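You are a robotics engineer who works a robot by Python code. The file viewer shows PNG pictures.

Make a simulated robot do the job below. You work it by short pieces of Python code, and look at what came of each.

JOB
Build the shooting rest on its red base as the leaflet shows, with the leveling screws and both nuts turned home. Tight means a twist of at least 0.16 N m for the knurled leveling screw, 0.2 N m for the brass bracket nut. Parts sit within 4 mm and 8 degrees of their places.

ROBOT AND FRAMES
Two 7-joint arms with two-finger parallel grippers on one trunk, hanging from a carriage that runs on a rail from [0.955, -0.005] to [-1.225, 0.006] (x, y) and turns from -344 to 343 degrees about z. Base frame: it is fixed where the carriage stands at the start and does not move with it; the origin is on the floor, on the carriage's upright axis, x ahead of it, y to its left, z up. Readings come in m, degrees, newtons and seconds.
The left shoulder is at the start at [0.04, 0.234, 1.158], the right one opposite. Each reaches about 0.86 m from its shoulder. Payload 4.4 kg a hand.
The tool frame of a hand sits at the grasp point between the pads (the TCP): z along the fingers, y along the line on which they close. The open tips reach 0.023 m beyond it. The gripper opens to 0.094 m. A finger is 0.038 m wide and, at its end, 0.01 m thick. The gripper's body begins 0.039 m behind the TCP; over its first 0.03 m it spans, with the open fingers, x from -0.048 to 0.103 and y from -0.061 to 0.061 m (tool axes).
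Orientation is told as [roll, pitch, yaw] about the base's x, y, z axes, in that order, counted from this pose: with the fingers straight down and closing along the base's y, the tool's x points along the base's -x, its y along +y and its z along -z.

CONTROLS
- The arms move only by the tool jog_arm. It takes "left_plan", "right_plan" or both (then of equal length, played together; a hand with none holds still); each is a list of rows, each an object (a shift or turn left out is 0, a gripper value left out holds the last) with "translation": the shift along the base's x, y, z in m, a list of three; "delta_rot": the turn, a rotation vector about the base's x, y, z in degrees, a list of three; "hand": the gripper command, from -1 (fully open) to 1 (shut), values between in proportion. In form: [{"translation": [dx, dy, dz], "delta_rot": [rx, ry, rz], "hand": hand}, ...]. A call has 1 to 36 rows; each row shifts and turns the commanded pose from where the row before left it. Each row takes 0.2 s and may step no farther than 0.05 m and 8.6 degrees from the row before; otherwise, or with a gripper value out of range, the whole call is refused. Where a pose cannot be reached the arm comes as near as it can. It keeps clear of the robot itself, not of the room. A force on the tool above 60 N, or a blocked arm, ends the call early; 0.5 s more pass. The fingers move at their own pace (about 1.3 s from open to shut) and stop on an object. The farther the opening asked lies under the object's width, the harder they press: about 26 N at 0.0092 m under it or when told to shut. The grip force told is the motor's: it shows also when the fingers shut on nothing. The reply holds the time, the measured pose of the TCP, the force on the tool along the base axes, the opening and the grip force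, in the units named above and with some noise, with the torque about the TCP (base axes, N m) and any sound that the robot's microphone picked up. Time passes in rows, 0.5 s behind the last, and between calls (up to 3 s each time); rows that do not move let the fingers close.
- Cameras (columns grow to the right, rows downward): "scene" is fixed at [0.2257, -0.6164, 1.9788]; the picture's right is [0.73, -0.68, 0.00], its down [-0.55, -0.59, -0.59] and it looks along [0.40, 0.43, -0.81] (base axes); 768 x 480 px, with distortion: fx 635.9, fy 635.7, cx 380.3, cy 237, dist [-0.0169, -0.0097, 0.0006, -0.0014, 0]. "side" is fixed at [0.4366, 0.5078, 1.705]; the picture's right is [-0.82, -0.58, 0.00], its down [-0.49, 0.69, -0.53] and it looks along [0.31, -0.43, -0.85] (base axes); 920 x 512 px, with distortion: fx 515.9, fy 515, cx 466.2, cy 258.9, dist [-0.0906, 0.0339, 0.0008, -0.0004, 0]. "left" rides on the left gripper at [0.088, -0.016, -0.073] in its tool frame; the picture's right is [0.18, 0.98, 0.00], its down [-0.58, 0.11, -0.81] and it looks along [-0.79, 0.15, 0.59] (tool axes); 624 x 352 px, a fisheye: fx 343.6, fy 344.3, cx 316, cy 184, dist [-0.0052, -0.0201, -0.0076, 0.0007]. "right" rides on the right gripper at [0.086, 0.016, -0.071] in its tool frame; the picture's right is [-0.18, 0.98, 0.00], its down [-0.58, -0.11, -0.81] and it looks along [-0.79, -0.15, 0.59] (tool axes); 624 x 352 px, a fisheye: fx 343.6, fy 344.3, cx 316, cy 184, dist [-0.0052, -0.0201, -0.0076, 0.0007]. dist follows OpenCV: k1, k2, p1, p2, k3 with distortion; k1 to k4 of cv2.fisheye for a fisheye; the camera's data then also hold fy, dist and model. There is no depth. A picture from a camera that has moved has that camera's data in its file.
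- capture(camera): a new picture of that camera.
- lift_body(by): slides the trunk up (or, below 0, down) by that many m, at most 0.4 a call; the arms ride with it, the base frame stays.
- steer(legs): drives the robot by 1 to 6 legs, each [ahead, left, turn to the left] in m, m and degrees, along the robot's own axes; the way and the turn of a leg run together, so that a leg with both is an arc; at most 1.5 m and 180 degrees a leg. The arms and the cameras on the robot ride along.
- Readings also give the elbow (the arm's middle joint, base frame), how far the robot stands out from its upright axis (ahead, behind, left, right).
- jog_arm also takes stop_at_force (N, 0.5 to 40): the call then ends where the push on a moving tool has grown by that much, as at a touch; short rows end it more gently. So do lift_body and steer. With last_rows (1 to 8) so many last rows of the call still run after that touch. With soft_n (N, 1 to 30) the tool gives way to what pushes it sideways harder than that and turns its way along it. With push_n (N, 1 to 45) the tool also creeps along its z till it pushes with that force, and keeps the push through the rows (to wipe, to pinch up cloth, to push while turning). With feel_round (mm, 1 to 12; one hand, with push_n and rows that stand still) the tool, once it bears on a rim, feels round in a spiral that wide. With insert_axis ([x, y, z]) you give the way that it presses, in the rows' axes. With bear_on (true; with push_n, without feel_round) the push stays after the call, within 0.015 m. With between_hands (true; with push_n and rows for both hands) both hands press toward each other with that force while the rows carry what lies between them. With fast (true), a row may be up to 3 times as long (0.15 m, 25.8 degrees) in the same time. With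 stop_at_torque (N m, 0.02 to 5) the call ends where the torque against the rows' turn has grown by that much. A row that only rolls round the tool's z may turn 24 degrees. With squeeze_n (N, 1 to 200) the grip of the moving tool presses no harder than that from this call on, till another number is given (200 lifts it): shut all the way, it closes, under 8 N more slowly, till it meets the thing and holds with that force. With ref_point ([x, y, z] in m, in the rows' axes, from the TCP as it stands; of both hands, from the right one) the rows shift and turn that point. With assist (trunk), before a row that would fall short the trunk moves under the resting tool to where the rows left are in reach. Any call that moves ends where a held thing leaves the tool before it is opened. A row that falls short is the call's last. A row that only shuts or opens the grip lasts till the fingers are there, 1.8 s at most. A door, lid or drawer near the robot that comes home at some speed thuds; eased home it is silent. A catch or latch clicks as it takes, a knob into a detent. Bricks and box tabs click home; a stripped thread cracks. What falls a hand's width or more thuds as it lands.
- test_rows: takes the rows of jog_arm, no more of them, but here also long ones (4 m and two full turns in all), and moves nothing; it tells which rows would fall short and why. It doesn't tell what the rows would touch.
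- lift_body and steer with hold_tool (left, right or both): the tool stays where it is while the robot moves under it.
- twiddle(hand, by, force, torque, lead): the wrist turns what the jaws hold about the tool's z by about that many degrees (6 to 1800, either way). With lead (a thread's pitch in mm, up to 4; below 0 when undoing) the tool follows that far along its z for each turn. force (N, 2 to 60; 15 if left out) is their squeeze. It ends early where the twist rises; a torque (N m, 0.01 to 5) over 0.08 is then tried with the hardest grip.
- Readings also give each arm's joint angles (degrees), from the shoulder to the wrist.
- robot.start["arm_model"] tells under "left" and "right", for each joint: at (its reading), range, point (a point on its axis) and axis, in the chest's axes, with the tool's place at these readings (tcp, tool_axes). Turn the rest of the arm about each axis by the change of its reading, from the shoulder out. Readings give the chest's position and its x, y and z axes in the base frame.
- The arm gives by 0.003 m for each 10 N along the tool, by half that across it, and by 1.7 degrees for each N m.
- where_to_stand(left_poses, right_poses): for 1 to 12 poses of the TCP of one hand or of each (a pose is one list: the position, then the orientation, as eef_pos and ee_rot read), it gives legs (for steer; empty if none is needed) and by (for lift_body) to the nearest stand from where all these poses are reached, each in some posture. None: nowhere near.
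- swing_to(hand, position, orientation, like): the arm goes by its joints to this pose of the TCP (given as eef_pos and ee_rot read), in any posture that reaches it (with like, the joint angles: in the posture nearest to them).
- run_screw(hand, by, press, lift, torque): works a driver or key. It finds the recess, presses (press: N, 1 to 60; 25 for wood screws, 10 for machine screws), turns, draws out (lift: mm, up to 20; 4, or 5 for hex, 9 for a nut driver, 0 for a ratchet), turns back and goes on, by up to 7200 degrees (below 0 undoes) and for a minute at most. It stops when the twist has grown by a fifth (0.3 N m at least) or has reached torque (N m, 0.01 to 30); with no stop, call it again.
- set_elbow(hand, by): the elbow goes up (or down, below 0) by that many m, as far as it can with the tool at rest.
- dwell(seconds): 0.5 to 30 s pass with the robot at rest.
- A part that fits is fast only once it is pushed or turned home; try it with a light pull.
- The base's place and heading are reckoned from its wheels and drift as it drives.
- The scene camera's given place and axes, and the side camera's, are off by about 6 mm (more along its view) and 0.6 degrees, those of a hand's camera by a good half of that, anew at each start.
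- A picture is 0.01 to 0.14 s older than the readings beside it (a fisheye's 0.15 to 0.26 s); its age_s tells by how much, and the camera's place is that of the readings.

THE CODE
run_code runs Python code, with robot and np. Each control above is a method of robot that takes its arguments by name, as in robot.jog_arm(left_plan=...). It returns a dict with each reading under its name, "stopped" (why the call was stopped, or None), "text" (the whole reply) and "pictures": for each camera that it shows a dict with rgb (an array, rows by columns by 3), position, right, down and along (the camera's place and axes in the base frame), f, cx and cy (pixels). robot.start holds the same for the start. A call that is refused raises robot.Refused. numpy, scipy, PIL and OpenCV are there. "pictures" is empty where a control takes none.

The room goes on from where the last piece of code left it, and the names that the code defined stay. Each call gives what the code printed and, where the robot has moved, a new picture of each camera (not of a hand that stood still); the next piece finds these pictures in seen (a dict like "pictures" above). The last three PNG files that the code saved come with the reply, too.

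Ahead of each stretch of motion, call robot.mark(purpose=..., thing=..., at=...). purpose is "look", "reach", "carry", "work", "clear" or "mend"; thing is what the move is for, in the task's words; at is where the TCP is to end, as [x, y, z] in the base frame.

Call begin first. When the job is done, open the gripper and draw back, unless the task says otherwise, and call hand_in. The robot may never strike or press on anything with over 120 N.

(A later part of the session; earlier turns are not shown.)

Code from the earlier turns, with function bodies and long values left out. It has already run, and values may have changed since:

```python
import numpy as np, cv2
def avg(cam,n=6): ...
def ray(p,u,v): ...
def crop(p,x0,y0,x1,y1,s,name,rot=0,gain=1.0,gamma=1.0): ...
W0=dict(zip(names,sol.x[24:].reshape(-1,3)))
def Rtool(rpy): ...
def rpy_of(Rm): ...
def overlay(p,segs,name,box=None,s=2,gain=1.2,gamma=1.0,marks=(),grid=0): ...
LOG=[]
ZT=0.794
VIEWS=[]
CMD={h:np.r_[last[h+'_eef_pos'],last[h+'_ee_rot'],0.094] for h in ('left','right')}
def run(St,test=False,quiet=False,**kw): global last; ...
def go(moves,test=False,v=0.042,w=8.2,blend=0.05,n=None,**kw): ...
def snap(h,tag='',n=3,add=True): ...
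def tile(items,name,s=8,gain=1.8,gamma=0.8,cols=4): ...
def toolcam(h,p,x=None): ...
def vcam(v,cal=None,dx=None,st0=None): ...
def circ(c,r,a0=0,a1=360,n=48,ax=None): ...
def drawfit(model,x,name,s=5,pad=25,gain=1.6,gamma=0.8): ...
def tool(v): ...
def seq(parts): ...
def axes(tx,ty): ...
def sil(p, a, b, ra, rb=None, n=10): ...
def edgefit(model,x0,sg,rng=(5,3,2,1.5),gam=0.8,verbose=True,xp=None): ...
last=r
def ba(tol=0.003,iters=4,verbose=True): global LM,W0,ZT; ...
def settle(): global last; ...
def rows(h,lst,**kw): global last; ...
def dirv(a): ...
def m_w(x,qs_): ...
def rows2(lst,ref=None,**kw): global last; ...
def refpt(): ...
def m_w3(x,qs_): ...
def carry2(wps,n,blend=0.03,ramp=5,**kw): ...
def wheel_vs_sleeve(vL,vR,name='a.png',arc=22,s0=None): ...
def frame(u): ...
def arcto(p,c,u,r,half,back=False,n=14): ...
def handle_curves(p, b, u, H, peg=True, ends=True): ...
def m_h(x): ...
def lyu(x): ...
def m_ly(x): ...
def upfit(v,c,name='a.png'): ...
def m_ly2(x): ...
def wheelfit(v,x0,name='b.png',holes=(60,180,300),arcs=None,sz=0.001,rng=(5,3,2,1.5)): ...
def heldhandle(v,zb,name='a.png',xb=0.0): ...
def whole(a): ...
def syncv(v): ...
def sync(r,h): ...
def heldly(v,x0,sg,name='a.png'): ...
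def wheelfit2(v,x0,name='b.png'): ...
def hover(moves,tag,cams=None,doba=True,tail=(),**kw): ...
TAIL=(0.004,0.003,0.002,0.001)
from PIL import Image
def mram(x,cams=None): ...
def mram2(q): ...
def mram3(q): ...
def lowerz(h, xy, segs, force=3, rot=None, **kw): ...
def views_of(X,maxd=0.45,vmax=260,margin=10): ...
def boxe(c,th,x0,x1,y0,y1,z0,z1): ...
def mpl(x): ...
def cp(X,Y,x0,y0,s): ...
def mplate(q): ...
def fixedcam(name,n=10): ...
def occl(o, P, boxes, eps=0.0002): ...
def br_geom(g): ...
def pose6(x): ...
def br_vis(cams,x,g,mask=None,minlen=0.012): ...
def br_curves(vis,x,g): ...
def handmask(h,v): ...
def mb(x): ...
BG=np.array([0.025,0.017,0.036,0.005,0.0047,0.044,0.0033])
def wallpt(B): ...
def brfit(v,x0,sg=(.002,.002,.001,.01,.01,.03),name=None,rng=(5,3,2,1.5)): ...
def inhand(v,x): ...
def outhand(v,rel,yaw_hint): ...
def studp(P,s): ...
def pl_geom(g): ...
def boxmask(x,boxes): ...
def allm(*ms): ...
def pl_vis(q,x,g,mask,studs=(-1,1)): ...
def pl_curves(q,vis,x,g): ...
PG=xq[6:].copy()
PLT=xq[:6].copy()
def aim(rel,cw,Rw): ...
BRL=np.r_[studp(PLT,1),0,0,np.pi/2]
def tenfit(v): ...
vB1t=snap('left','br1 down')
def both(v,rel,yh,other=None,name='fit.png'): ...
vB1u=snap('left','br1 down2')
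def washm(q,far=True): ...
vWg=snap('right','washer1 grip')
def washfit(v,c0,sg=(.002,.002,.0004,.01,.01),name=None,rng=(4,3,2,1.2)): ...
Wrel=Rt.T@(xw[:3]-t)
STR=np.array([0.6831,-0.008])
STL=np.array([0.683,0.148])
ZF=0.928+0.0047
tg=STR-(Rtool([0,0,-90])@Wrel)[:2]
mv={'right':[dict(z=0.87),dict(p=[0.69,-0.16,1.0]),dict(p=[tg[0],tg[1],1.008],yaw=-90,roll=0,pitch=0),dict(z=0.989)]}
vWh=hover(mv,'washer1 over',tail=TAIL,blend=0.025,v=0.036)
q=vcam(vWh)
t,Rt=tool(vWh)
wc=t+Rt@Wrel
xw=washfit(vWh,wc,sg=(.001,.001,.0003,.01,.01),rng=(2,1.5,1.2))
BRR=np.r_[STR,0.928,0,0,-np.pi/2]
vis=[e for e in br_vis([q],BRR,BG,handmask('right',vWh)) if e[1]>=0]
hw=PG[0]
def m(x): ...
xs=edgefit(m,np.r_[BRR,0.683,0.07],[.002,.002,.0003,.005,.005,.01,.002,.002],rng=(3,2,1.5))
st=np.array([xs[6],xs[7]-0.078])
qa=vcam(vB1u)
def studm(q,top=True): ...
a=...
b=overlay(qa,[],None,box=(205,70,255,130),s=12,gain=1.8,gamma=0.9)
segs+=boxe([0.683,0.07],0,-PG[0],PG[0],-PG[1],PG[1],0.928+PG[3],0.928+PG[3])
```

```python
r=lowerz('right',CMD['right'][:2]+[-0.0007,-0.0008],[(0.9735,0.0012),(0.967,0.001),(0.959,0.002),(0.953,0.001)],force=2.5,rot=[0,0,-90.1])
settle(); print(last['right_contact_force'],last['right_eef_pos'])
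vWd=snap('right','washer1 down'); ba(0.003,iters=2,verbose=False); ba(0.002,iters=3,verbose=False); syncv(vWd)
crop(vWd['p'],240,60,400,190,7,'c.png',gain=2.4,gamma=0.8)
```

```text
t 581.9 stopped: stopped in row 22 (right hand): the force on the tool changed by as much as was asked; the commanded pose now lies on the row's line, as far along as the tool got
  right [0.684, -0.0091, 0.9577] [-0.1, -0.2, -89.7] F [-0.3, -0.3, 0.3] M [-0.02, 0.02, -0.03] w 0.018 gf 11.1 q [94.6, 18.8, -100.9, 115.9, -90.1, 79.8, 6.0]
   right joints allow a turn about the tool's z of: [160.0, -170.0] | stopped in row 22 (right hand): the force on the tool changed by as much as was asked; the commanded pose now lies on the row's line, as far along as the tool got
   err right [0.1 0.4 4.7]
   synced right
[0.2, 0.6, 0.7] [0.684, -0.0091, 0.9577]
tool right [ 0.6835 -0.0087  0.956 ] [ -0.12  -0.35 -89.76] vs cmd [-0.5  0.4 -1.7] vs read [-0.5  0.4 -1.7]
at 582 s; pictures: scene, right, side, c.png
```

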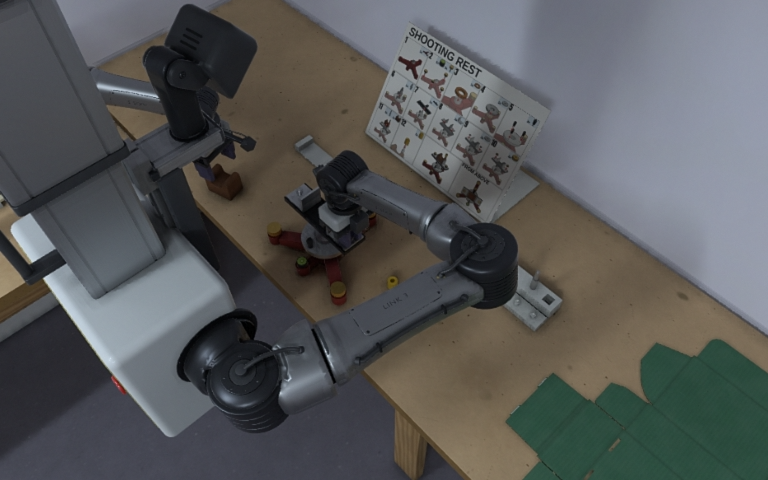

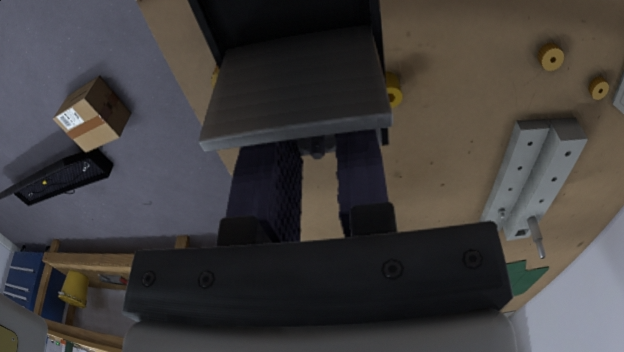

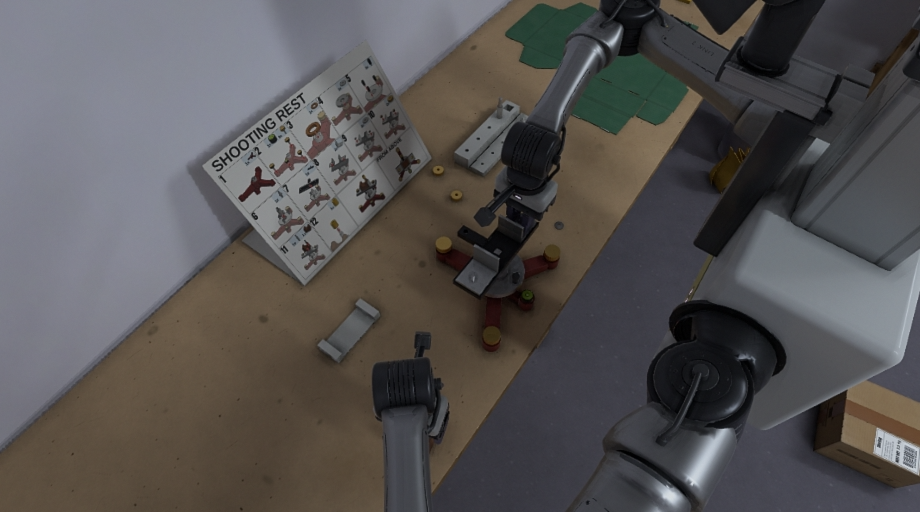

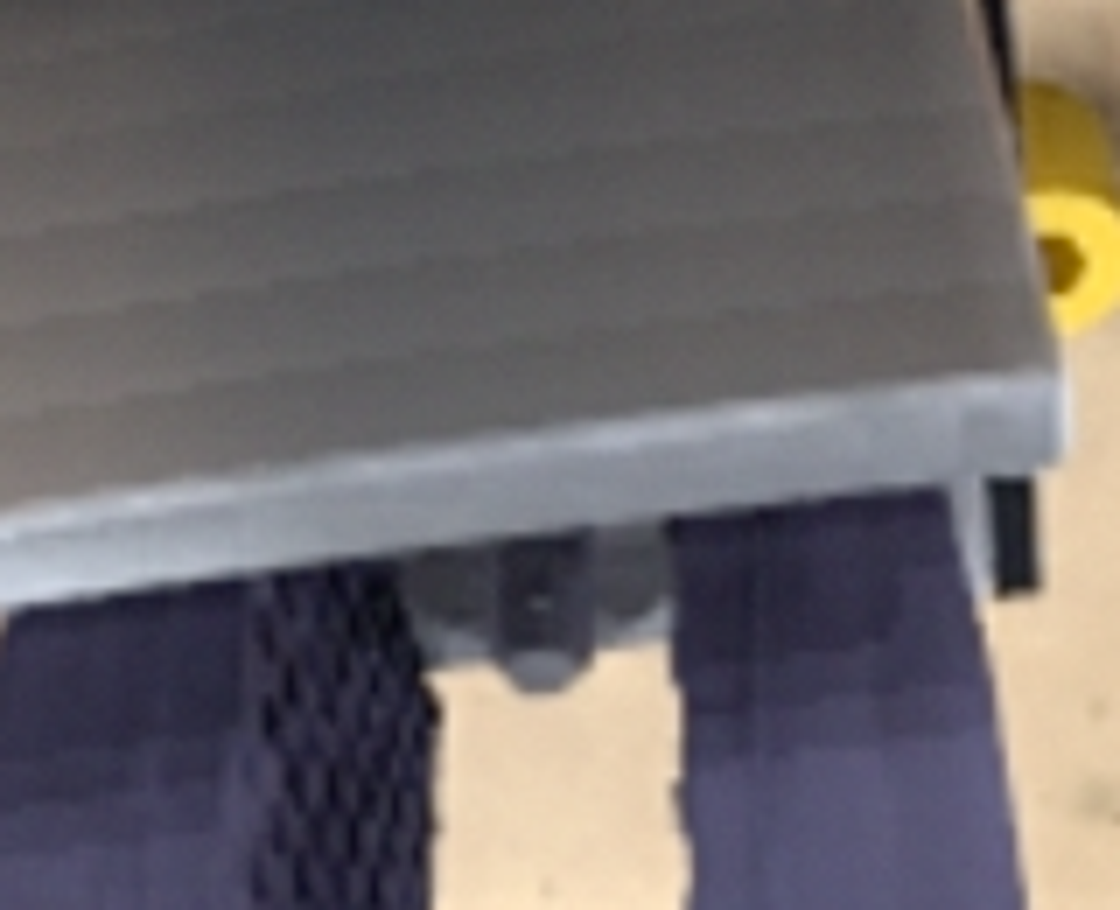

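```python
w2=W0['washer2']; print(w2)
robot.mark(purpose='clear',thing='washer',at=[0.6835,-0.0087,0.99])
St=seq([('grip','right',0.029),({'right':[dict(z=0.992,w=0.034),dict(p=[0.675,-0.06,0.992],yaw=-105),dict(p=[w2[0],w2[1],0.94],yaw=-165),dict(z=0.87,yaw=-180,roll=0,pitch=0),dict(z=0.834)]},dict(blend=0.02))])
run(St,test=True)
robot.mark(purpose='reach',thing='washer',at=[float(w2[0]),float(w2[1]),0.8225])
r=run(St)
r=lowerz('right',w2[:2],[(0.827,0.0025),(0.818,0.001)],force=2,rot=[0,0,-180])
if r['stopped']:
    r=rows('right',[dict(translation=[0,0,0.0003],hand=-1+2*(1-0.034/0.094)),dict(hand=1.0)],squeeze_n=12); CMD['right'][6]=0
settle(); vWg=snap('right','washer2 grip'); ba(0.003,iters=2,verbose=False); ba(0.002,iters=3,verbose=False); syncv(vWg)
t,Rt=tool(vWg)
xw=washfit(vWg,[t[0],t[1],ZT+0.0025],name='a.png'); Wrel=Rt.T@(xw[:3]-t); print(Wrel)
```

```text
[ 0.65186039 -0.1336693   0.80116284]
15 rows every row is in reach
t 586.3 stopped: None
  right [0.6526, -0.1339, 0.8336] [0.0, 0.0, 179.9] F [-0.1, 0.2, -0.3] M [0.0, -0.03, 0.02] w 0.034 gf 0.1 q [82.4, 37.4, -111.1, 125.6, -110.6, 73.2, 92.1]
   right joints allow a turn about the tool's z of: [90.0, -270.0]
   err right [ 0.7 -0.2 -0.4]
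t 588.7 stopped: stopped in row 10 (right hand): the force on the tool changed by as much as was asked; the commanded pose now lies on the row's line, as far along as the tool got
  right [0.6525, -0.1356, 0.8227] [0.0, 0.1, 180.0] F [0.4, -0.4, -0.3] M [0.02, 0.03, 0.01] w 0.0338 gf 0.6 q [81.2, 37.3, -111.5, 124.8, -112.0, 72.6, 91.8]
   right joints allow a turn about the tool's z of: [90.0, -280.0] | stopped in row 10 (right hand): the force on the tool changed by as much as was asked; the commanded pose now lies on the row's line, as far along as the tool got
   err right [ 0.6 -1.9  4.7]
   synced right
t 590.4 stopped: None
  right [0.6519, -0.1331, 0.8236] [0.0, 0.1, 180.0] F [-0.6, 0.3, 0.2] M [0.01, -0.01, 0.02] w 0.019 gf 10.2 q [81.1, 37.2, -111.5, 124.9, -112.1, 72.7, 92.0]
   right joints allow a turn about the tool's z of: [90.0, -280.0]
tool right [ 0.6516 -0.1332  0.8223] [  -0.02    0.02 -179.99] vs cmd [-0.3 -0.1 -1.3] vs read [-0.3 -0.1 -1.3]
fit [ 0.651  -0.133   0.8015  0.0022 -0.0062] +- [0.35 0.1  0.36 8.23 6.89] medres 0.20 n 54
[-0.00060568 -0.0001938   0.02081361]
at 591 s; pictures: scene, right, side, a.png
```

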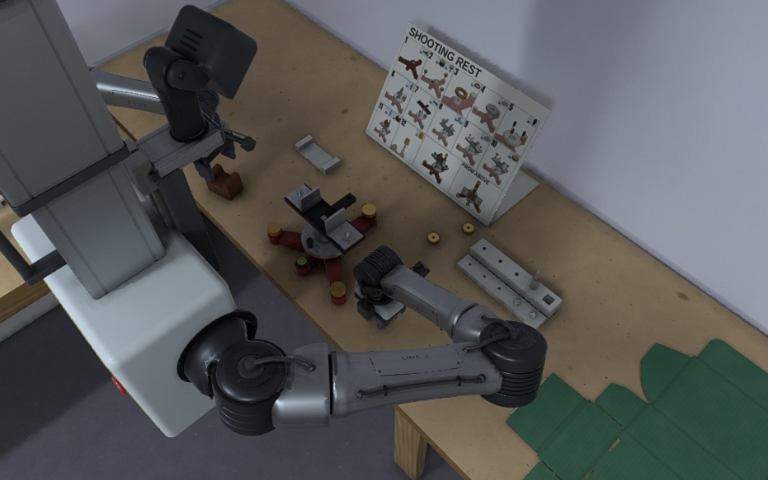

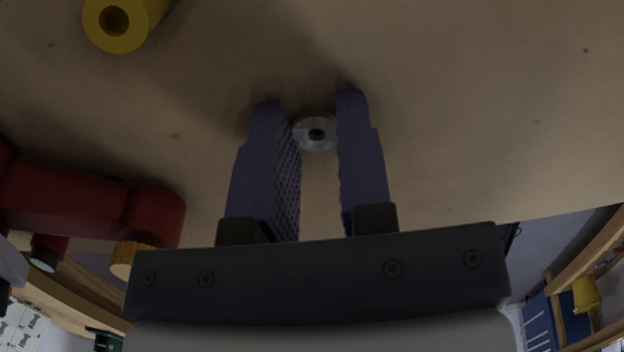

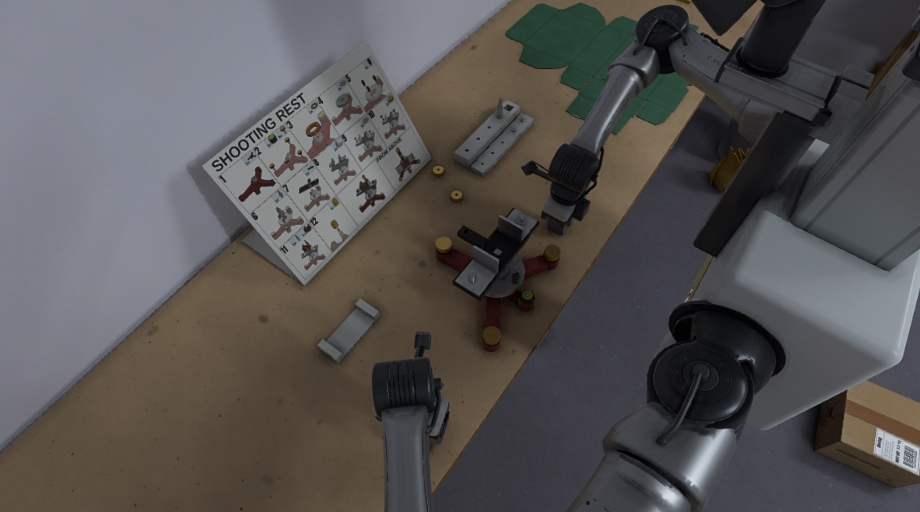

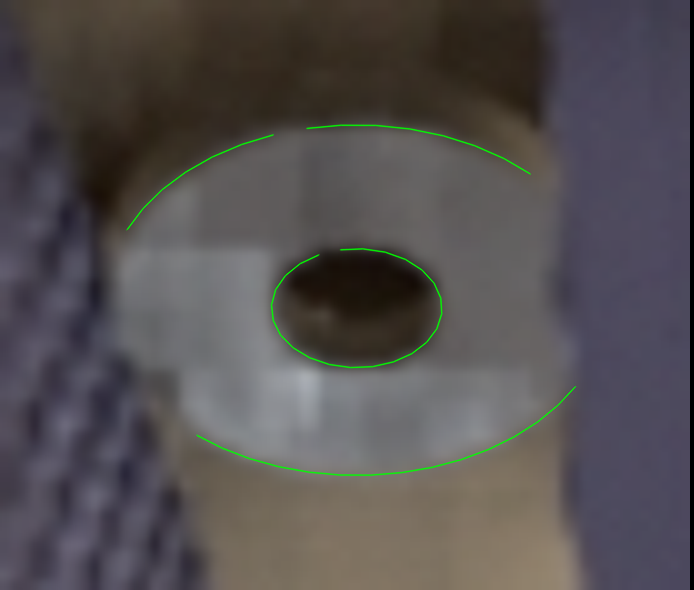

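```python
tg=STL-(Rtool([0,0,-180])@Wrel)[:2]
robot.mark(purpose='carry',thing='washer',at=[float(tg[0]),float(tg[1]),ZF+0.0235])
mv={'right':[dict(z=0.93),dict(p=[0.665,-0.075,1.02]),dict(p=[tg[0],tg[1],1.02],yaw=-180,roll=0,pitch=0),dict(z=0.989)]}
go(mv,test=True,blend=0.02,v=0.036)
vWh=hover(mv,'washer2 over',tail=TAIL,blend=0.02,v=0.036)
vWh['p']['rgb']=avg('right',10)['rgb']
q=vcam(vWh); t,Rt=tool(vWh); wc=t+Rt@Wrel
xw=washfit(vWh,wc,sg=(.001,.001,.0003,.01,.01),rng=(2,1.5,1.2)); print('pred',wc.round(4))
st=STL
segs=[circ([st[0],st[1],ZF],0.003),circ([st[0],st[1],0.948],0.003),circ(xw[:3],0.01)]
a=overlay(q,segs,None,box=(290,75,345,155),s=12,gain=2.6,gamma=0.9); b=overlay(q,[],None,box=(290,75,345,155),s=12,gain=2.6,gamma=0.9)
Image.fromarray(np.hstack([a,b])).save('ov.png')
```

```text
15 rows every row is in reach
t 595.0 stopped: None
  right [0.684, 0.1475, 0.9792] [0.0, 0.1, 180.0] F [0.0, 0.2, -0.9] M [-0.05, -0.01, -0.01] w 0.019 gf 9.9 q [95.9, -4.7, -97.2, 94.0, -84.8, 81.9, 97.6]
   right joints allow a turn about the tool's z of: [70.0, -270.0]
   err right [ 0.4 -0.3  0.2]
view 63 [ 0.9 -0.  -0.2] tool right [0.683  0.1474 0.9791] [  -0.01    0.21 -180.  ] vs cmd [-0.6 -0.4  0.1] vs read [-0.9  0.1 -0.1]
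fit [ 0.6823  0.1476  0.9582  0.0024 -0.0107] +- [0.27 0.08 0.27 7.66 5.95] medres 0.18 n 54
pred [0.6825 0.1476 0.9583]
at 596 s; pictures: scene, right, side, ov.png
```

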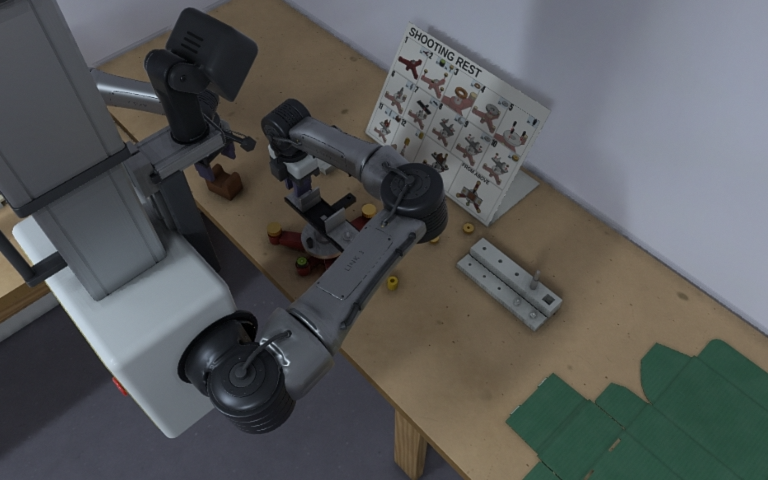

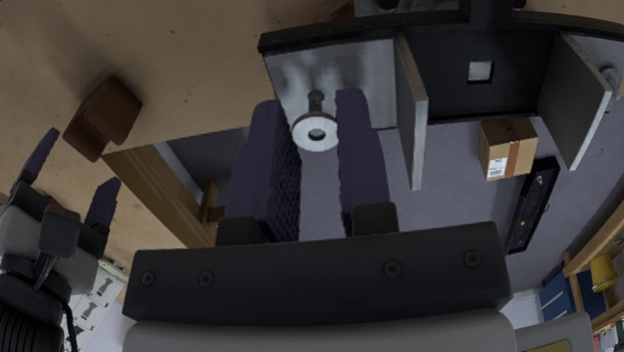

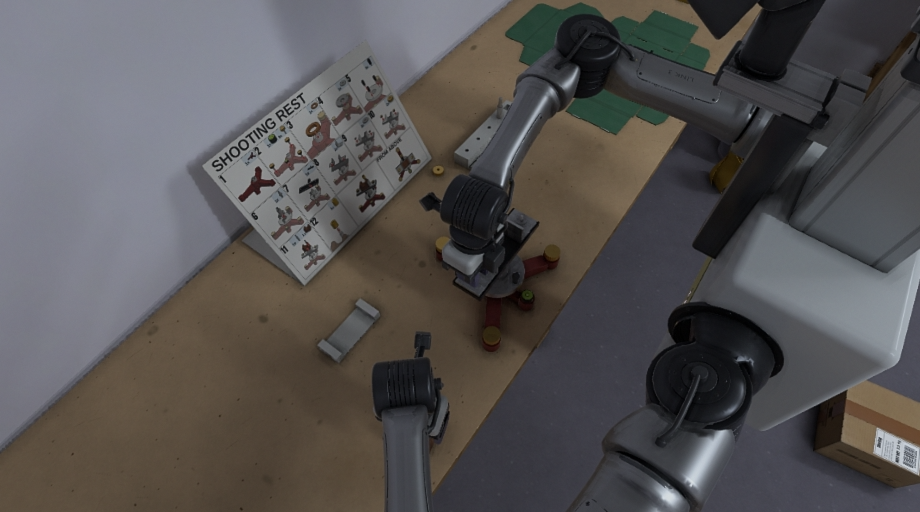

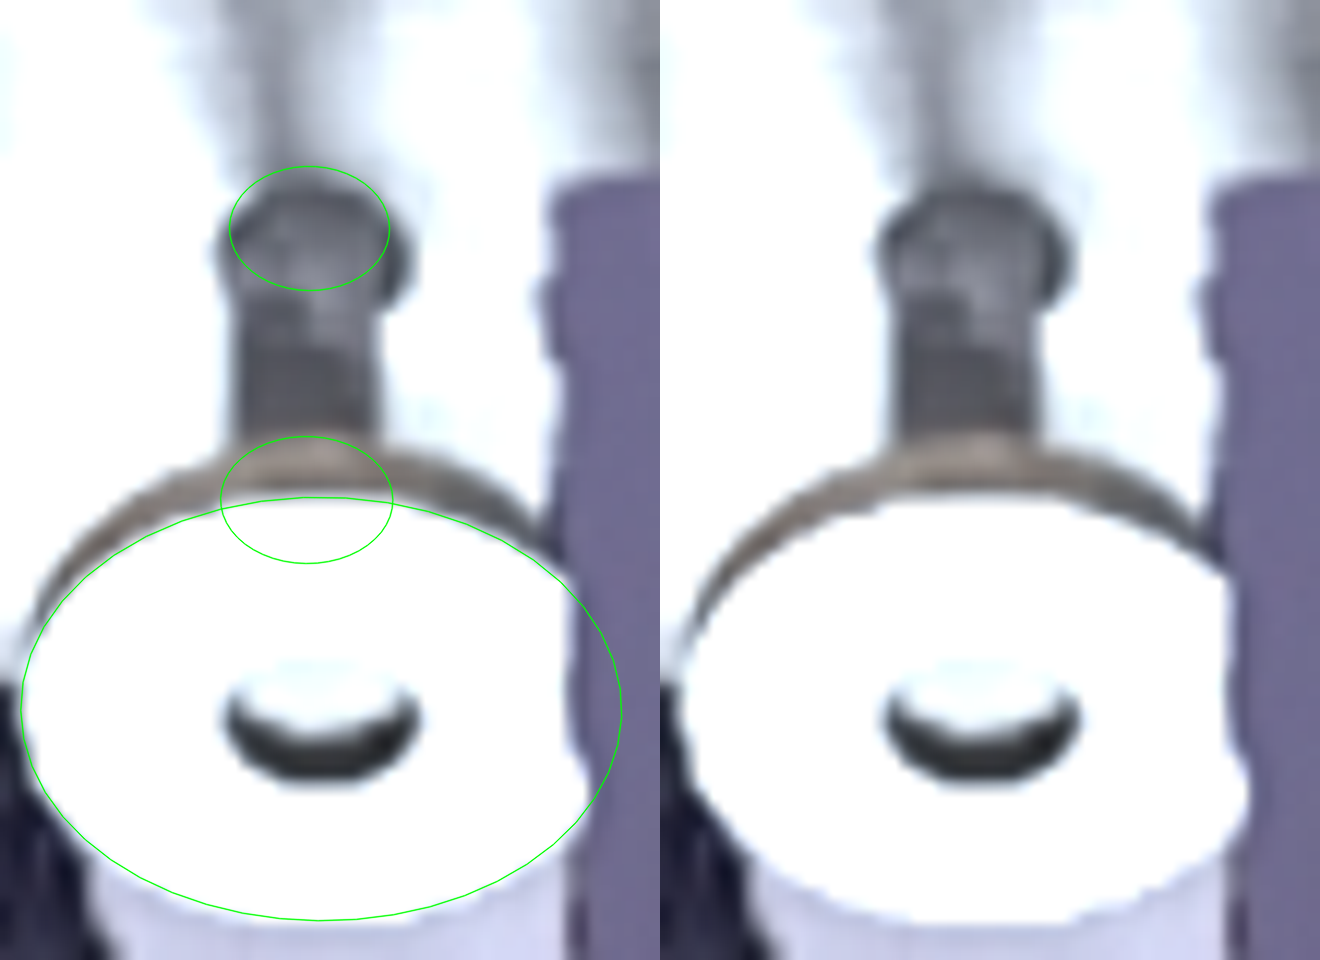

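```python
def platefit(v,P0=None,studs=(),name='fit.png',extra=()):
    P0=PLT if P0 is None else P0
    q=vcam(v); ms=[handmask(v['cam'],v),boxmask(BRL,br_geom(BG)[1]),boxmask(BRR,br_geom(BG)[1])]+list(extra)
    vis=pl_vis(q,P0,PG,allm(*ms),studs=studs)
    m=lambda x: pl_curves(q,vis,x[:6],PG)
    x=edgefit(m,P0,[.002,.002,.001,.006,.006,.02],rng=(3,2,1.5))
    if name: drawfit(m,x,name,s=3.5,pad=10,gain=2.2,gamma=0.75)
    return x
xq=platefit(vWh); print(studp(xq,1).round(4),np.degrees(xq[3:]).round(2))
```

```text
fit [ 0.6832  0.0697  0.9284  0.0016  0.0009 -0.0008] +- [0.22 1.99 0.39 3.88 5.63 2.09] medres 0.13 n 72
[0.6832 0.1477 0.9285] [ 0.09  0.05 -0.04]
at 596 s; pictures: fit.png
```

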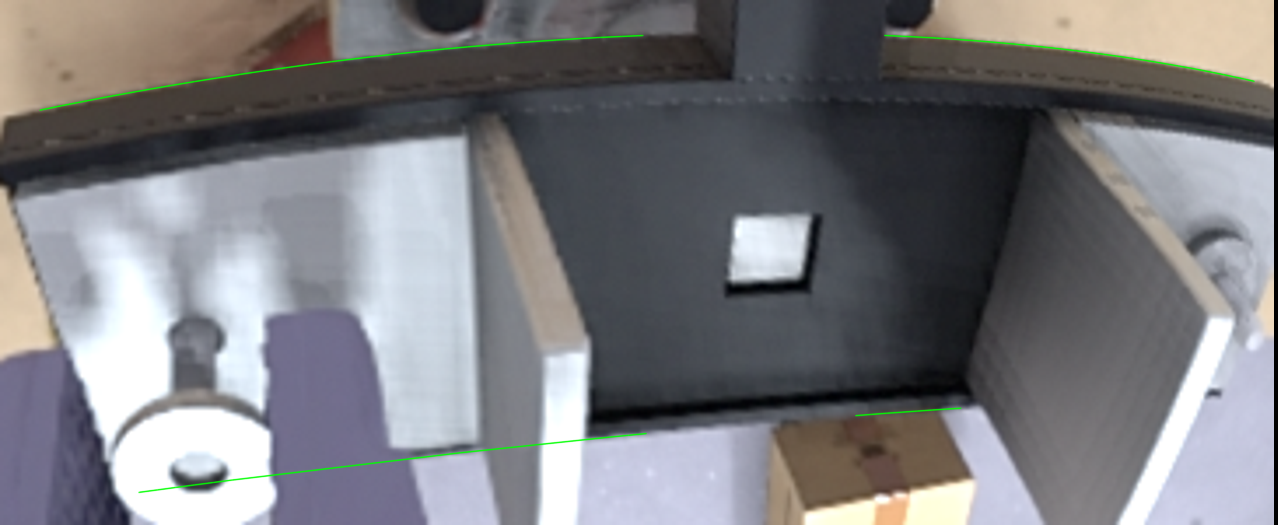

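```python
r=lowerz('right',CMD['right'][:2]+[0.0005,0.0005],[(0.974,0.0012),(0.967,0.001),(0.959,0.002),(0.953,0.001)],force=2.5,rot=[0,0,-180])
settle(); print(last['right_contact_force'],last['right_eef_pos'])
vWd2=snap('right','washer2 down'); ba(0.003,iters=2,verbose=False); ba(0.002,iters=3,verbose=False); syncv(vWd2)
crop(vWd2['p'],220,50,460,250,5,'c.png',gain=1.5,gamma=0.8)
```

```text
t 600.4 stopped: stopped in row 22 (right hand): the force on the tool changed by as much as was asked; the commanded pose now lies on the row's line, as far along as the tool got
  right [0.6841, 0.1473, 0.9587] [0.0, 0.1, 180.0] F [-0.1, -0.3, -0.2] M [-0.01, 0.08, 0.0] w 0.0187 gf 12.6 q [94.2, -5.0, -98.9, 93.5, -86.6, 80.5, 97.6]
   right joints allow a turn about the tool's z of: [70.0, -270.0] | stopped in row 22 (right hand): the force on the tool changed by as much as was asked; the commanded pose now lies on the row's line, as far along as the tool got
   err right [ 0.6 -0.6  5.7]
   synced right
[0.2, -0.6, -0.4] [0.6841, 0.1472, 0.9587]
tool right [0.6835 0.1481 0.9574] [   0.      0.21 -180.02] vs cmd [-0.6  0.8 -1.3] vs read [-0.6  0.9 -1.3]
at 601 s; pictures: scene, right, side, c.png
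```

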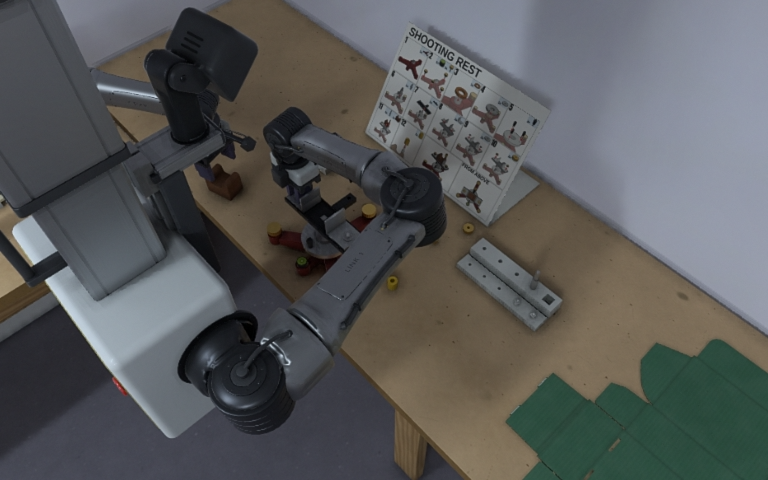

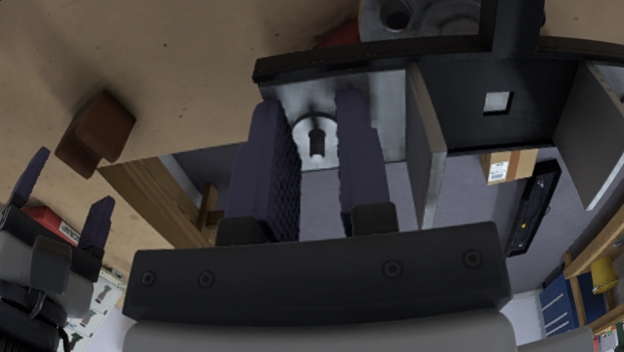

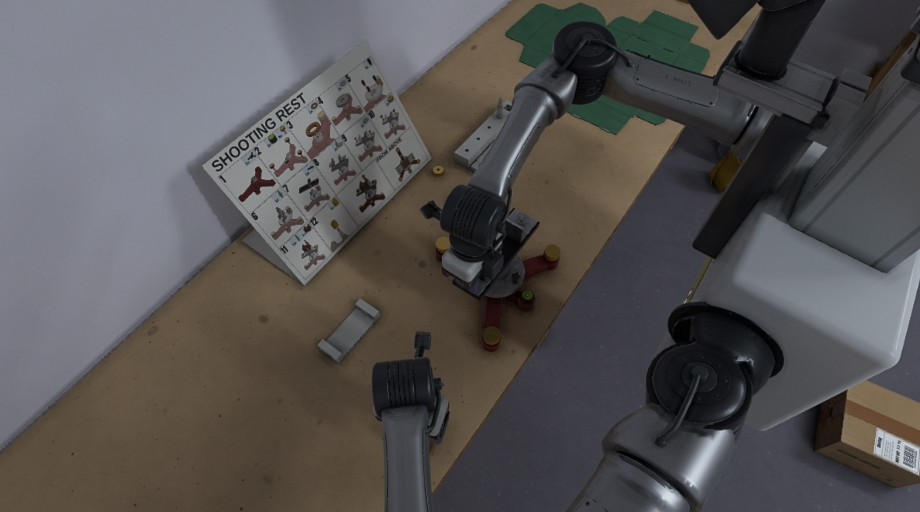

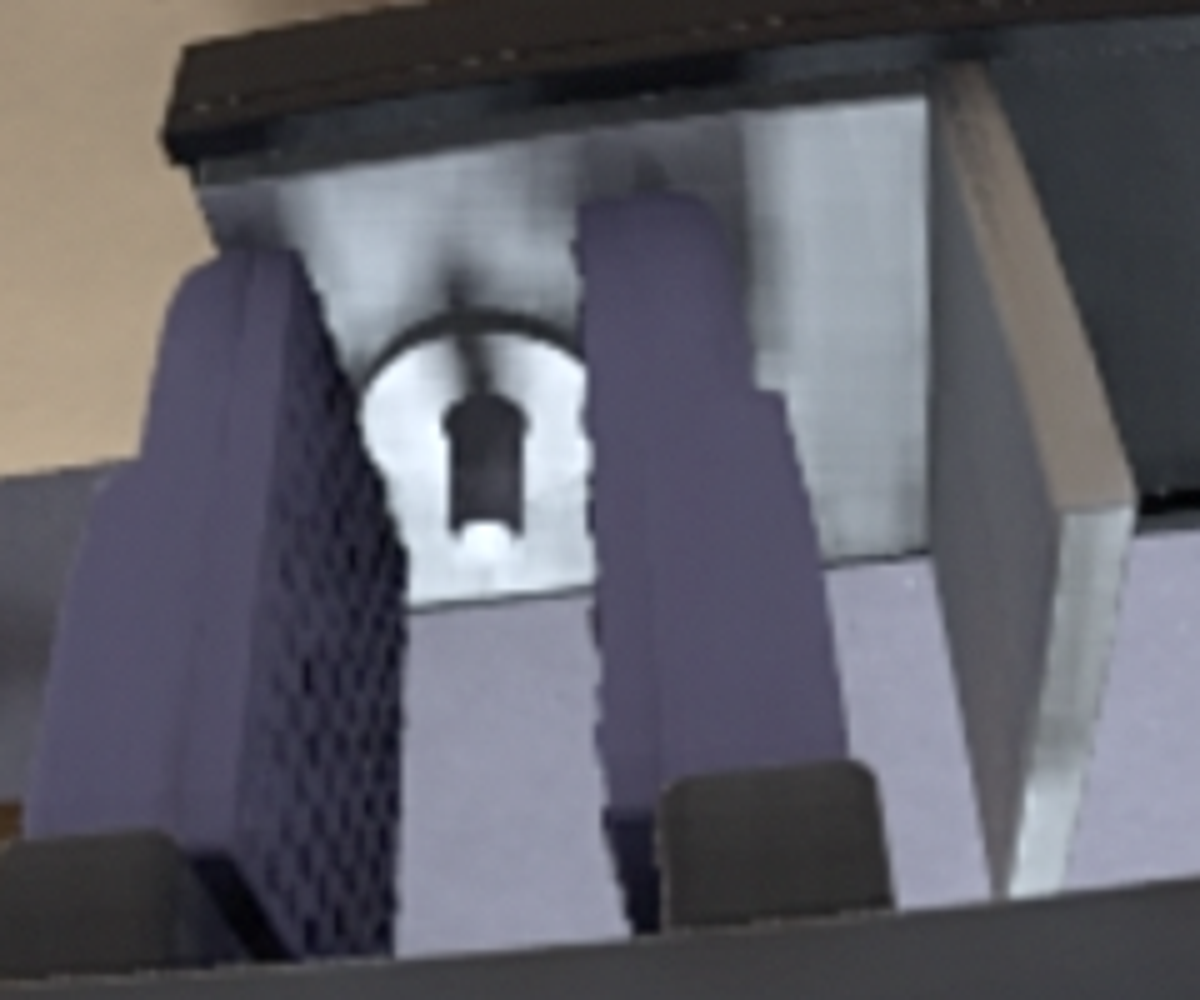

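```python
tc=toolcam('right',vWd2['p'])
def onx(p,u,v,x): o,d=ray(p,u,v); return o+d*(x-o[0])/d[0]
for nm,(X,Y) in dict(tipin=(582,208),tipout=(715,210),stepin=(757,392),stepout=(783,393),out2=(848,755),carr_in=(662,780),carr_out=(875,770),carr_out2=(892,905),Lstep=(105,478),Lstepin=(140,462),Lout=(28,835),Ltip=(175,285),Ltipin=(298,252)).items():
    print(nm,[(onx(tc,*cp(X,Y,220,50,5),x)*1e3).round(1).tolist() for x in (0.0185,0.015)])
n1=W0['nut1']; n2=W0['nut2']
vo1=views_of(n1,0.36,200); vo2=views_of(n2,0.42,200); print(vo1); print(vo2)
tile([(VIEWS[o[0]]['p'],int(o[3][0])-20,int(o[3][1])-22,40,40) for o in vo1],'t.png',s=6,cols=6,gain=1.5)
```

```text
tipin [[18.5, 10.7, 22.3], [15.0, 10.4, 26.8]]
tipout [[18.5, 20.2, 20.1], [15.0, 20.2, 24.5]]
stepin [[18.5, 21.1, 1.5], [15.0, 21.3, 5.0]]
stepout [[18.5, 22.8, 1.1], [15.0, 22.9, 4.6]]
out2 [[18.5, 23.4, -26.1], [15.0, 23.6, -23.8]]
carr_in [[18.5, 13.4, -26.4], [15.0, 13.1, -24.2]]
carr_out [[18.5, 24.7, -27.2], [15.0, 25.0, -25.0]]
carr_out2 [[18.5, 24.6, -35.3], [15.0, 24.9, -33.4]]
Lstep [[18.5, -22.2, 1.6], [15.0, -24.1, 5.2]]
Lstepin [[18.5, -19.8, 2.6], [15.0, -21.6, 6.2]]
Lout [[18.5, -23.1, -26.0], [15.0, -25.0, -23.8]]
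Ltip [[18.5, -19.7, 20.7], [15.0, -21.5, 25.1]]
Ltipin [[18.5, -10.3, 22.2], [15.0, -11.7, 26.6]]
[(10, 'right', 'hover screwA', [499.0, 184.0], 0.304), (19, 'right', 'screw over legF', [249.0, 193.0], 0.298), (20, 'right', 'screw F tight', [590.0, 94.0], 0.216), (23, 'left', 'ring over sleeve', [147.0, 198.0], 0.351), (28, 'left', 'wheel over', [547.0, 180.0], 0.356), (29, 'right', 'wheel over', [64.0, 152.0], 0.336), (36, 'left', 'handle over 60', [106.0, 178.0], 0.35), (40, 'right', 'handle B hover', [151.0, 17.0], 0.169), (44, 'right', 'ram seated', [543.0, 140.0], 0.352), (60, 'right', 'washer1 over', [540.0, 44.0], 0.337), (61, 'right', 'washer1 down', [553.0, 59.0], 0.321)]
[(14, 'right', 'hover screwB', [570.0, 90.0], 0.257), (34, 'left', 'handle hover', [112.0, 84.0], 0.204), (40, 'right', 'handle B hover', [228.0, 136.0], 0.206), (44, 'right', 'ram seated', [586.0, 157.0], 0.419), (60, 'right', 'washer1 over', [589.0, 75.0], 0.399), (61, 'right', 'washer1 down', [600.0, 90.0], 0.386)]
at 601 s; pictures: t.png
```

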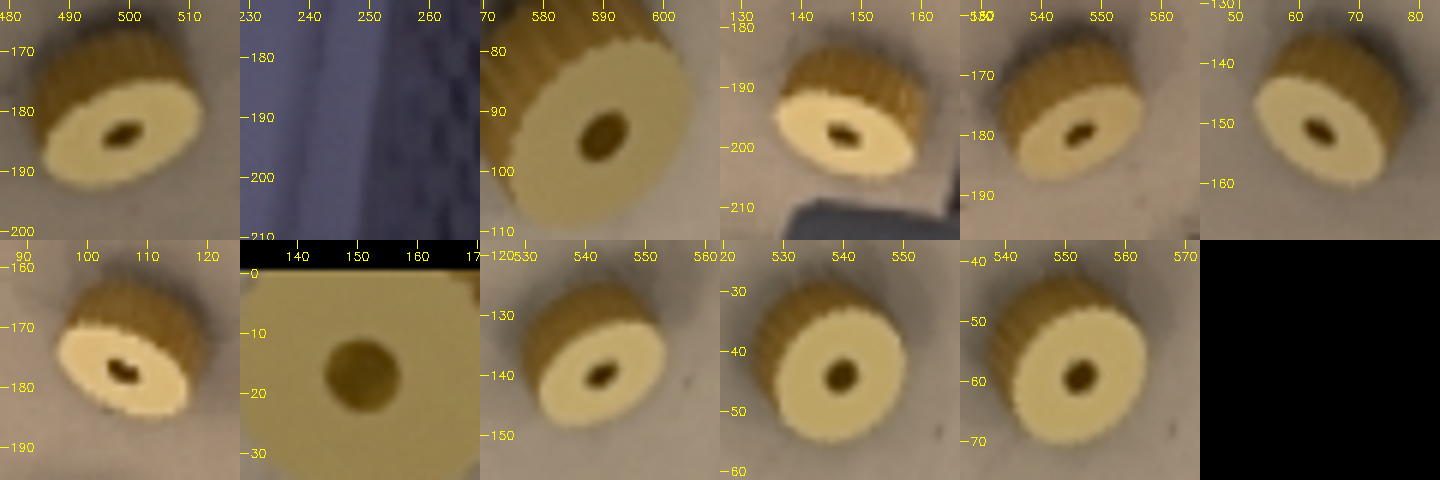

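```python
def nutm(ids):
    qs=[vcam(VIEWS[i]) for i in ids]
    def m(x):
        c=np.array(x[:3]); u=np.array([0,0,1.]); o=[]
        for q in qs: o+=[(q,circ(c,x[3],n=40)),(q,circ(c,x[4],n=16))]
        return o
    return m
xn1=edgefit(nutm([10,20,23,28,29,36,44,60,61]),np.r_[n1,0.012,0.003],[.002,.002,.002,.002,.001],rng=(3,2,1.5))
xn2=edgefit(nutm([14,34,40,44,60,61]),np.r_[n2,0.012,0.003],[.002,.002,.002,.002,.001],rng=(3,2,1.5))
drawfit(nutm([14,34,40,44,60,61]),xn2,'fit.png',s=4,pad=12)
print([ (l.get('fingers rolled'),l['right_ee_rot'],l['right_joint angles'][-1],l['time_s']) for l in LOG if 'fingers rolled' in l])
print([l['text'].split('\n')[-2:] for l in LOG if 'fingers rolled' in l][-2:])
```

```text
fit [ 0.8766 -0.0689  0.8111  0.0122  0.003 ] +- [0.06 0.06 0.05 0.04 0.08] medres 0.12 n 504
fit [ 0.954  -0.1048  0.8112  0.0122  0.0031] +- [0.11 0.09 0.11 0.04 0.07] medres 0.13 n 315
[(720.0, [0.4, 0.2, 179.6], 92.8, 85.3), (705.0, [0.6, 0.5, -130.7], 47.6, 144.1), (1090.0, [0.3, 0.3, 119.8], 159.9, 222.5), (311.0, [-0.1, -0.1, -164.4], 88.8, 257.8), (1150.0, [-0.1, -0.2, 79.4], 171.8, 340.2), (265.0, [-0.2, 0.0, -147.1], 40.9, 373.7)]
[['fingers rolled: 1150.0', 'strokes: 7'], ['strokes: 4', 'stopped: the twist at the wrist rose to the torque asked for']]
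at 601 s; pictures: fit.png
```

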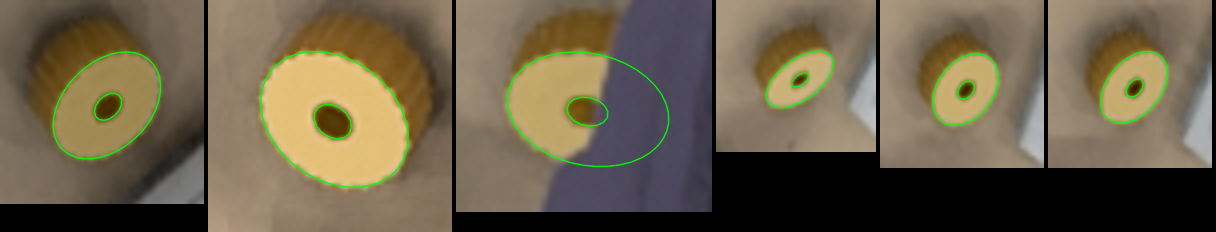

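```python
for i,v in enumerate(VIEWS[:23]):
    if v['cam']=='right' and i>9:
        t,Rt=tool(v); print(i,v['tag'],t.round(4),rpy_of(Rt).round(1),v['rd']['pos'],v['rd']['w'])
for l in LOG:
    if 'fingers rolled' in l: print(l['time_s'],l['right_eef_pos'],l['right_ee_rot'],l['right_gripper_width'],l['right_contact_force'],l['text'].split('\n')[-3:])
k=[i for i,l in enumerate(LOG) if 'fingers rolled' in l]
for i in k:
    l=LOG[i-1]; print('before',l['time_s'],l['right_eef_pos'],l['right_ee_rot'],l['right_gripper_width'],l['right_contact_force'])
```

```text
10 hover screwA [ 0.7356 -0.1983  0.8922] [-0.4  0.  -0.1] [ 0.7363 -0.1991  0.8919] 0.0504
11 screw over legR [ 0.62   -0.0367  0.8948] [ 0.1 -0.1 -0.1] [ 0.6194 -0.0378  0.8936] 0.0311
12 screw turned [ 0.6193 -0.0383  0.8599] [  0.5   0.3 179.6] [ 0.6198 -0.0389  0.8597] 0.048
13 screw tight [ 0.6197 -0.0388  0.8573] [   0.6    0.4 -130.6] [ 0.6196 -0.0397  0.8578] 0.0483
14 hover screwB [ 0.7979 -0.1808  0.8927] [  0.3  -0.3 -49.9] [ 0.7986 -0.1807  0.8939] 0.0496
15 screw over legL b [0.6234 0.1787 0.8995] [ -0.3   0.1 -49.9] [0.6239 0.1783 0.8998] 0.031
16 screw L tight [0.6197 0.1778 0.8603] [  0.3   0.3 119.9] [0.6207 0.1772 0.8625] 0.0479
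17 screw L tight2 [0.6214 0.1787 0.8599] [  -0.    -0.  -164.7] [0.6195 0.1774 0.8598] 0.0477
18 hover screwC [ 0.9534 -0.2315  0.895 ] [  0.    0.1 -30. ] [ 0.9548 -0.2322  0.8961] 0.05
19 screw over legF [0.8056 0.0691 0.9016] [ -0.   -0.2 -29.8] [0.8061 0.0675 0.9013] 0.0302
20 screw F tight [0.8069 0.0694 0.8614] [  -0.2   -0.1 -147.1] [0.8072 0.0685 0.8631] 0.0476
21 ring/wheel hover [ 0.7509 -0.3481  0.8735] [ -0.1  -0.3 135.4] [ 0.7517 -0.3494  0.875 ] 0.0605
85.3 [0.6198, -0.0389, 0.8597] [0.4, 0.2, 179.6] 0.048 [0.1, -0.2, -0.9] ['chest axes: [[1.0, -0.0066, 0.0], [0.0066, 1.0, 0.0], [0.0, 0.0, 1.0]]', 'fingers rolled: 720.0', 'strokes: 5']
144.1 [0.6196, -0.0397, 0.8578] [0.6, 0.5, -130.7] 0.0483 [0.0, -0.2, 0.4] ['fingers rolled: 705.0', 'strokes: 6', 'stopped: the twist at the wrist rose to the torque asked for']
222.5 [0.6207, 0.1772, 0.8625] [0.3, 0.3, 119.8] 0.0479 [-0.4, 0.1, 0.1] ['chest axes: [[1.0, -0.0066, 0.0], [0.0066, 1.0, 0.0], [0.0, 0.0, 1.0]]', 'fingers rolled: 1090.0', 'strokes: 7']
257.8 [0.6195, 0.1774, 0.8598] [-0.1, -0.1, -164.4] 0.0477 [0.9, -1.1, -0.2] ['fingers rolled: 311.0', 'strokes: 4', 'stopped: the twist at the wrist rose to the torque asked for']
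340.2 [0.8073, 0.0686, 0.8639] [-0.1, -0.2, 79.4] 0.0472 [0.4, 0.4, 1.2] ['chest axes: [[1.0, -0.0066, 0.0], [0.0066, 1.0, 0.0], [0.0, 0.0, 1.0]]', 'fingers rolled: 1150.0', 'strokes: 7']
373.7 [0.8072, 0.0685, 0.8631] [-0.2, 0.0, -147.1] 0.0476 [-0.1, 0.0, 0.9] ['fingers rolled: 265.0', 'strokes: 4', 'stopped: the twist at the wrist rose to the torque asked for']
before 44.9 [0.6205, -0.0398, 0.8629] [0.2, 0.0, -0.1] 0.0311 [-1.0, -0.6, -0.3]
before 85.3 [0.6198, -0.0389, 0.8597] [0.4, 0.2, 179.6] 0.048 [0.1, -0.2, -0.9]
before 160.3 [0.6218, 0.1747, 0.8658] [0.3, 0.3, -49.9] 0.031 [1.9, 1.8, 0.3]
before 222.5 [0.6207, 0.1772, 0.8625] [0.3, 0.3, 119.8] 0.0479 [-0.4, 0.1, 0.1]
before 275.5 [0.8086, 0.0684, 0.8674] [0.1, 0.3, -29.9] 0.0302 [0.6, 0.2, -3.5]
before 340.2 [0.8073, 0.0686, 0.8639] [-0.1, -0.2, 79.4] 0.0472 [0.4, 0.4, 1.2]
at 601 s; pictures: none, as the robot has not moved
```

```python
robot.mark(purpose='clear',thing='washer',at=[0.6835,0.1481,1.0])
N1=xn1[:2]; N2=xn2[:2]
St=seq([('grip','right',0.028),({'right':[dict(z=1.008),dict(p=[0.76,0.08,1.008],yaw=-115,w=0.04),dict(p=[N1[0],N1[1],0.90],yaw=-20),dict(z=0.852,yaw=0,roll=0,pitch=0)]},dict(blend=0.02,w=8.4)),({'right':[dict(z=0.8245)]},dict(v=0.012)),('grip','right',0.0)])
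run(St,test=True)
robot.mark(purpose='reach',thing='brass nut',at=[float(N1[0]),float(N1[1]),0.8245])
r=run(St,squeeze_n=12); settle()
vNg=snap('right','nut1 grip'); ba(0.003,iters=2,verbose=False); ba(0.002,iters=3,verbose=False); syncv(vNg)
def nutfit(v,c0,sg=(.002,.002,.0005,.01,.01),name=None,rng=(4,3,2,1.2)):
    q=vcam(v); t,Rt=tool(v)
    e1=Rt[:,0].copy(); e1[2]=0; e1/=np.linalg.norm(e1); e2=np.cross([0,0,1],e1)
    ring=lambda a0,a1,n: np.array([np.cos(a)*e1+np.sin(a)*e2 for a in np.radians(np.linspace(a0,a1,n))])
    def m(x):
        A=axes(x[3],x[4]); c=x[:3]
        return [(q,c+0.0122*ring(-45,55,16)@A.T),(q,c+0.0122*ring(125,230,16)@A.T),(q,c+0.003*ring(0,360,24)@A.T)]
    x=edgefit(m,np.r_[c0,0,0],list(sg),rng=rng)
    if name: drawfit(m,x,name,s=8,pad=22)
    return x
t,Rt=tool(vNg); xn=nutfit(vNg,[t[0],t[1],0.8112],name='a.png'); Nrel=Rt.T@(xn[:3]-t); print(Nrel)
```

```text
30 rows every row is in reach
t 609.0 stopped: None
  right [0.8766, -0.0686, 0.8236] [0.0, 0.0, -0.3] F [-0.5, 0.8, 0.6] M [-0.01, 0.02, -0.04] w 0.0239 gf 13.0 q [79.5, 16.7, -100.5, 73.1, -95.8, 74.3, -122.0]
   right joints allow a turn about the tool's z of: [300.0, -50.0]
   err right [ 0.   0.3 -0.9]
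tool right [ 0.8773 -0.068   0.8233] [-0.08  0.08 -0.32] vs cmd [ 0.7  0.9 -1.2] vs read [ 0.7  0.6 -0.3]
fit [ 0.8767 -0.0679  0.8112 -0.0025  0.0021] +- [0.42 0.11 0.39 7.   6.31] medres 0.33 n 56
[0.00055856 0.00009371 0.01212411]
at 609 s; pictures: scene, right, side, a.png
```

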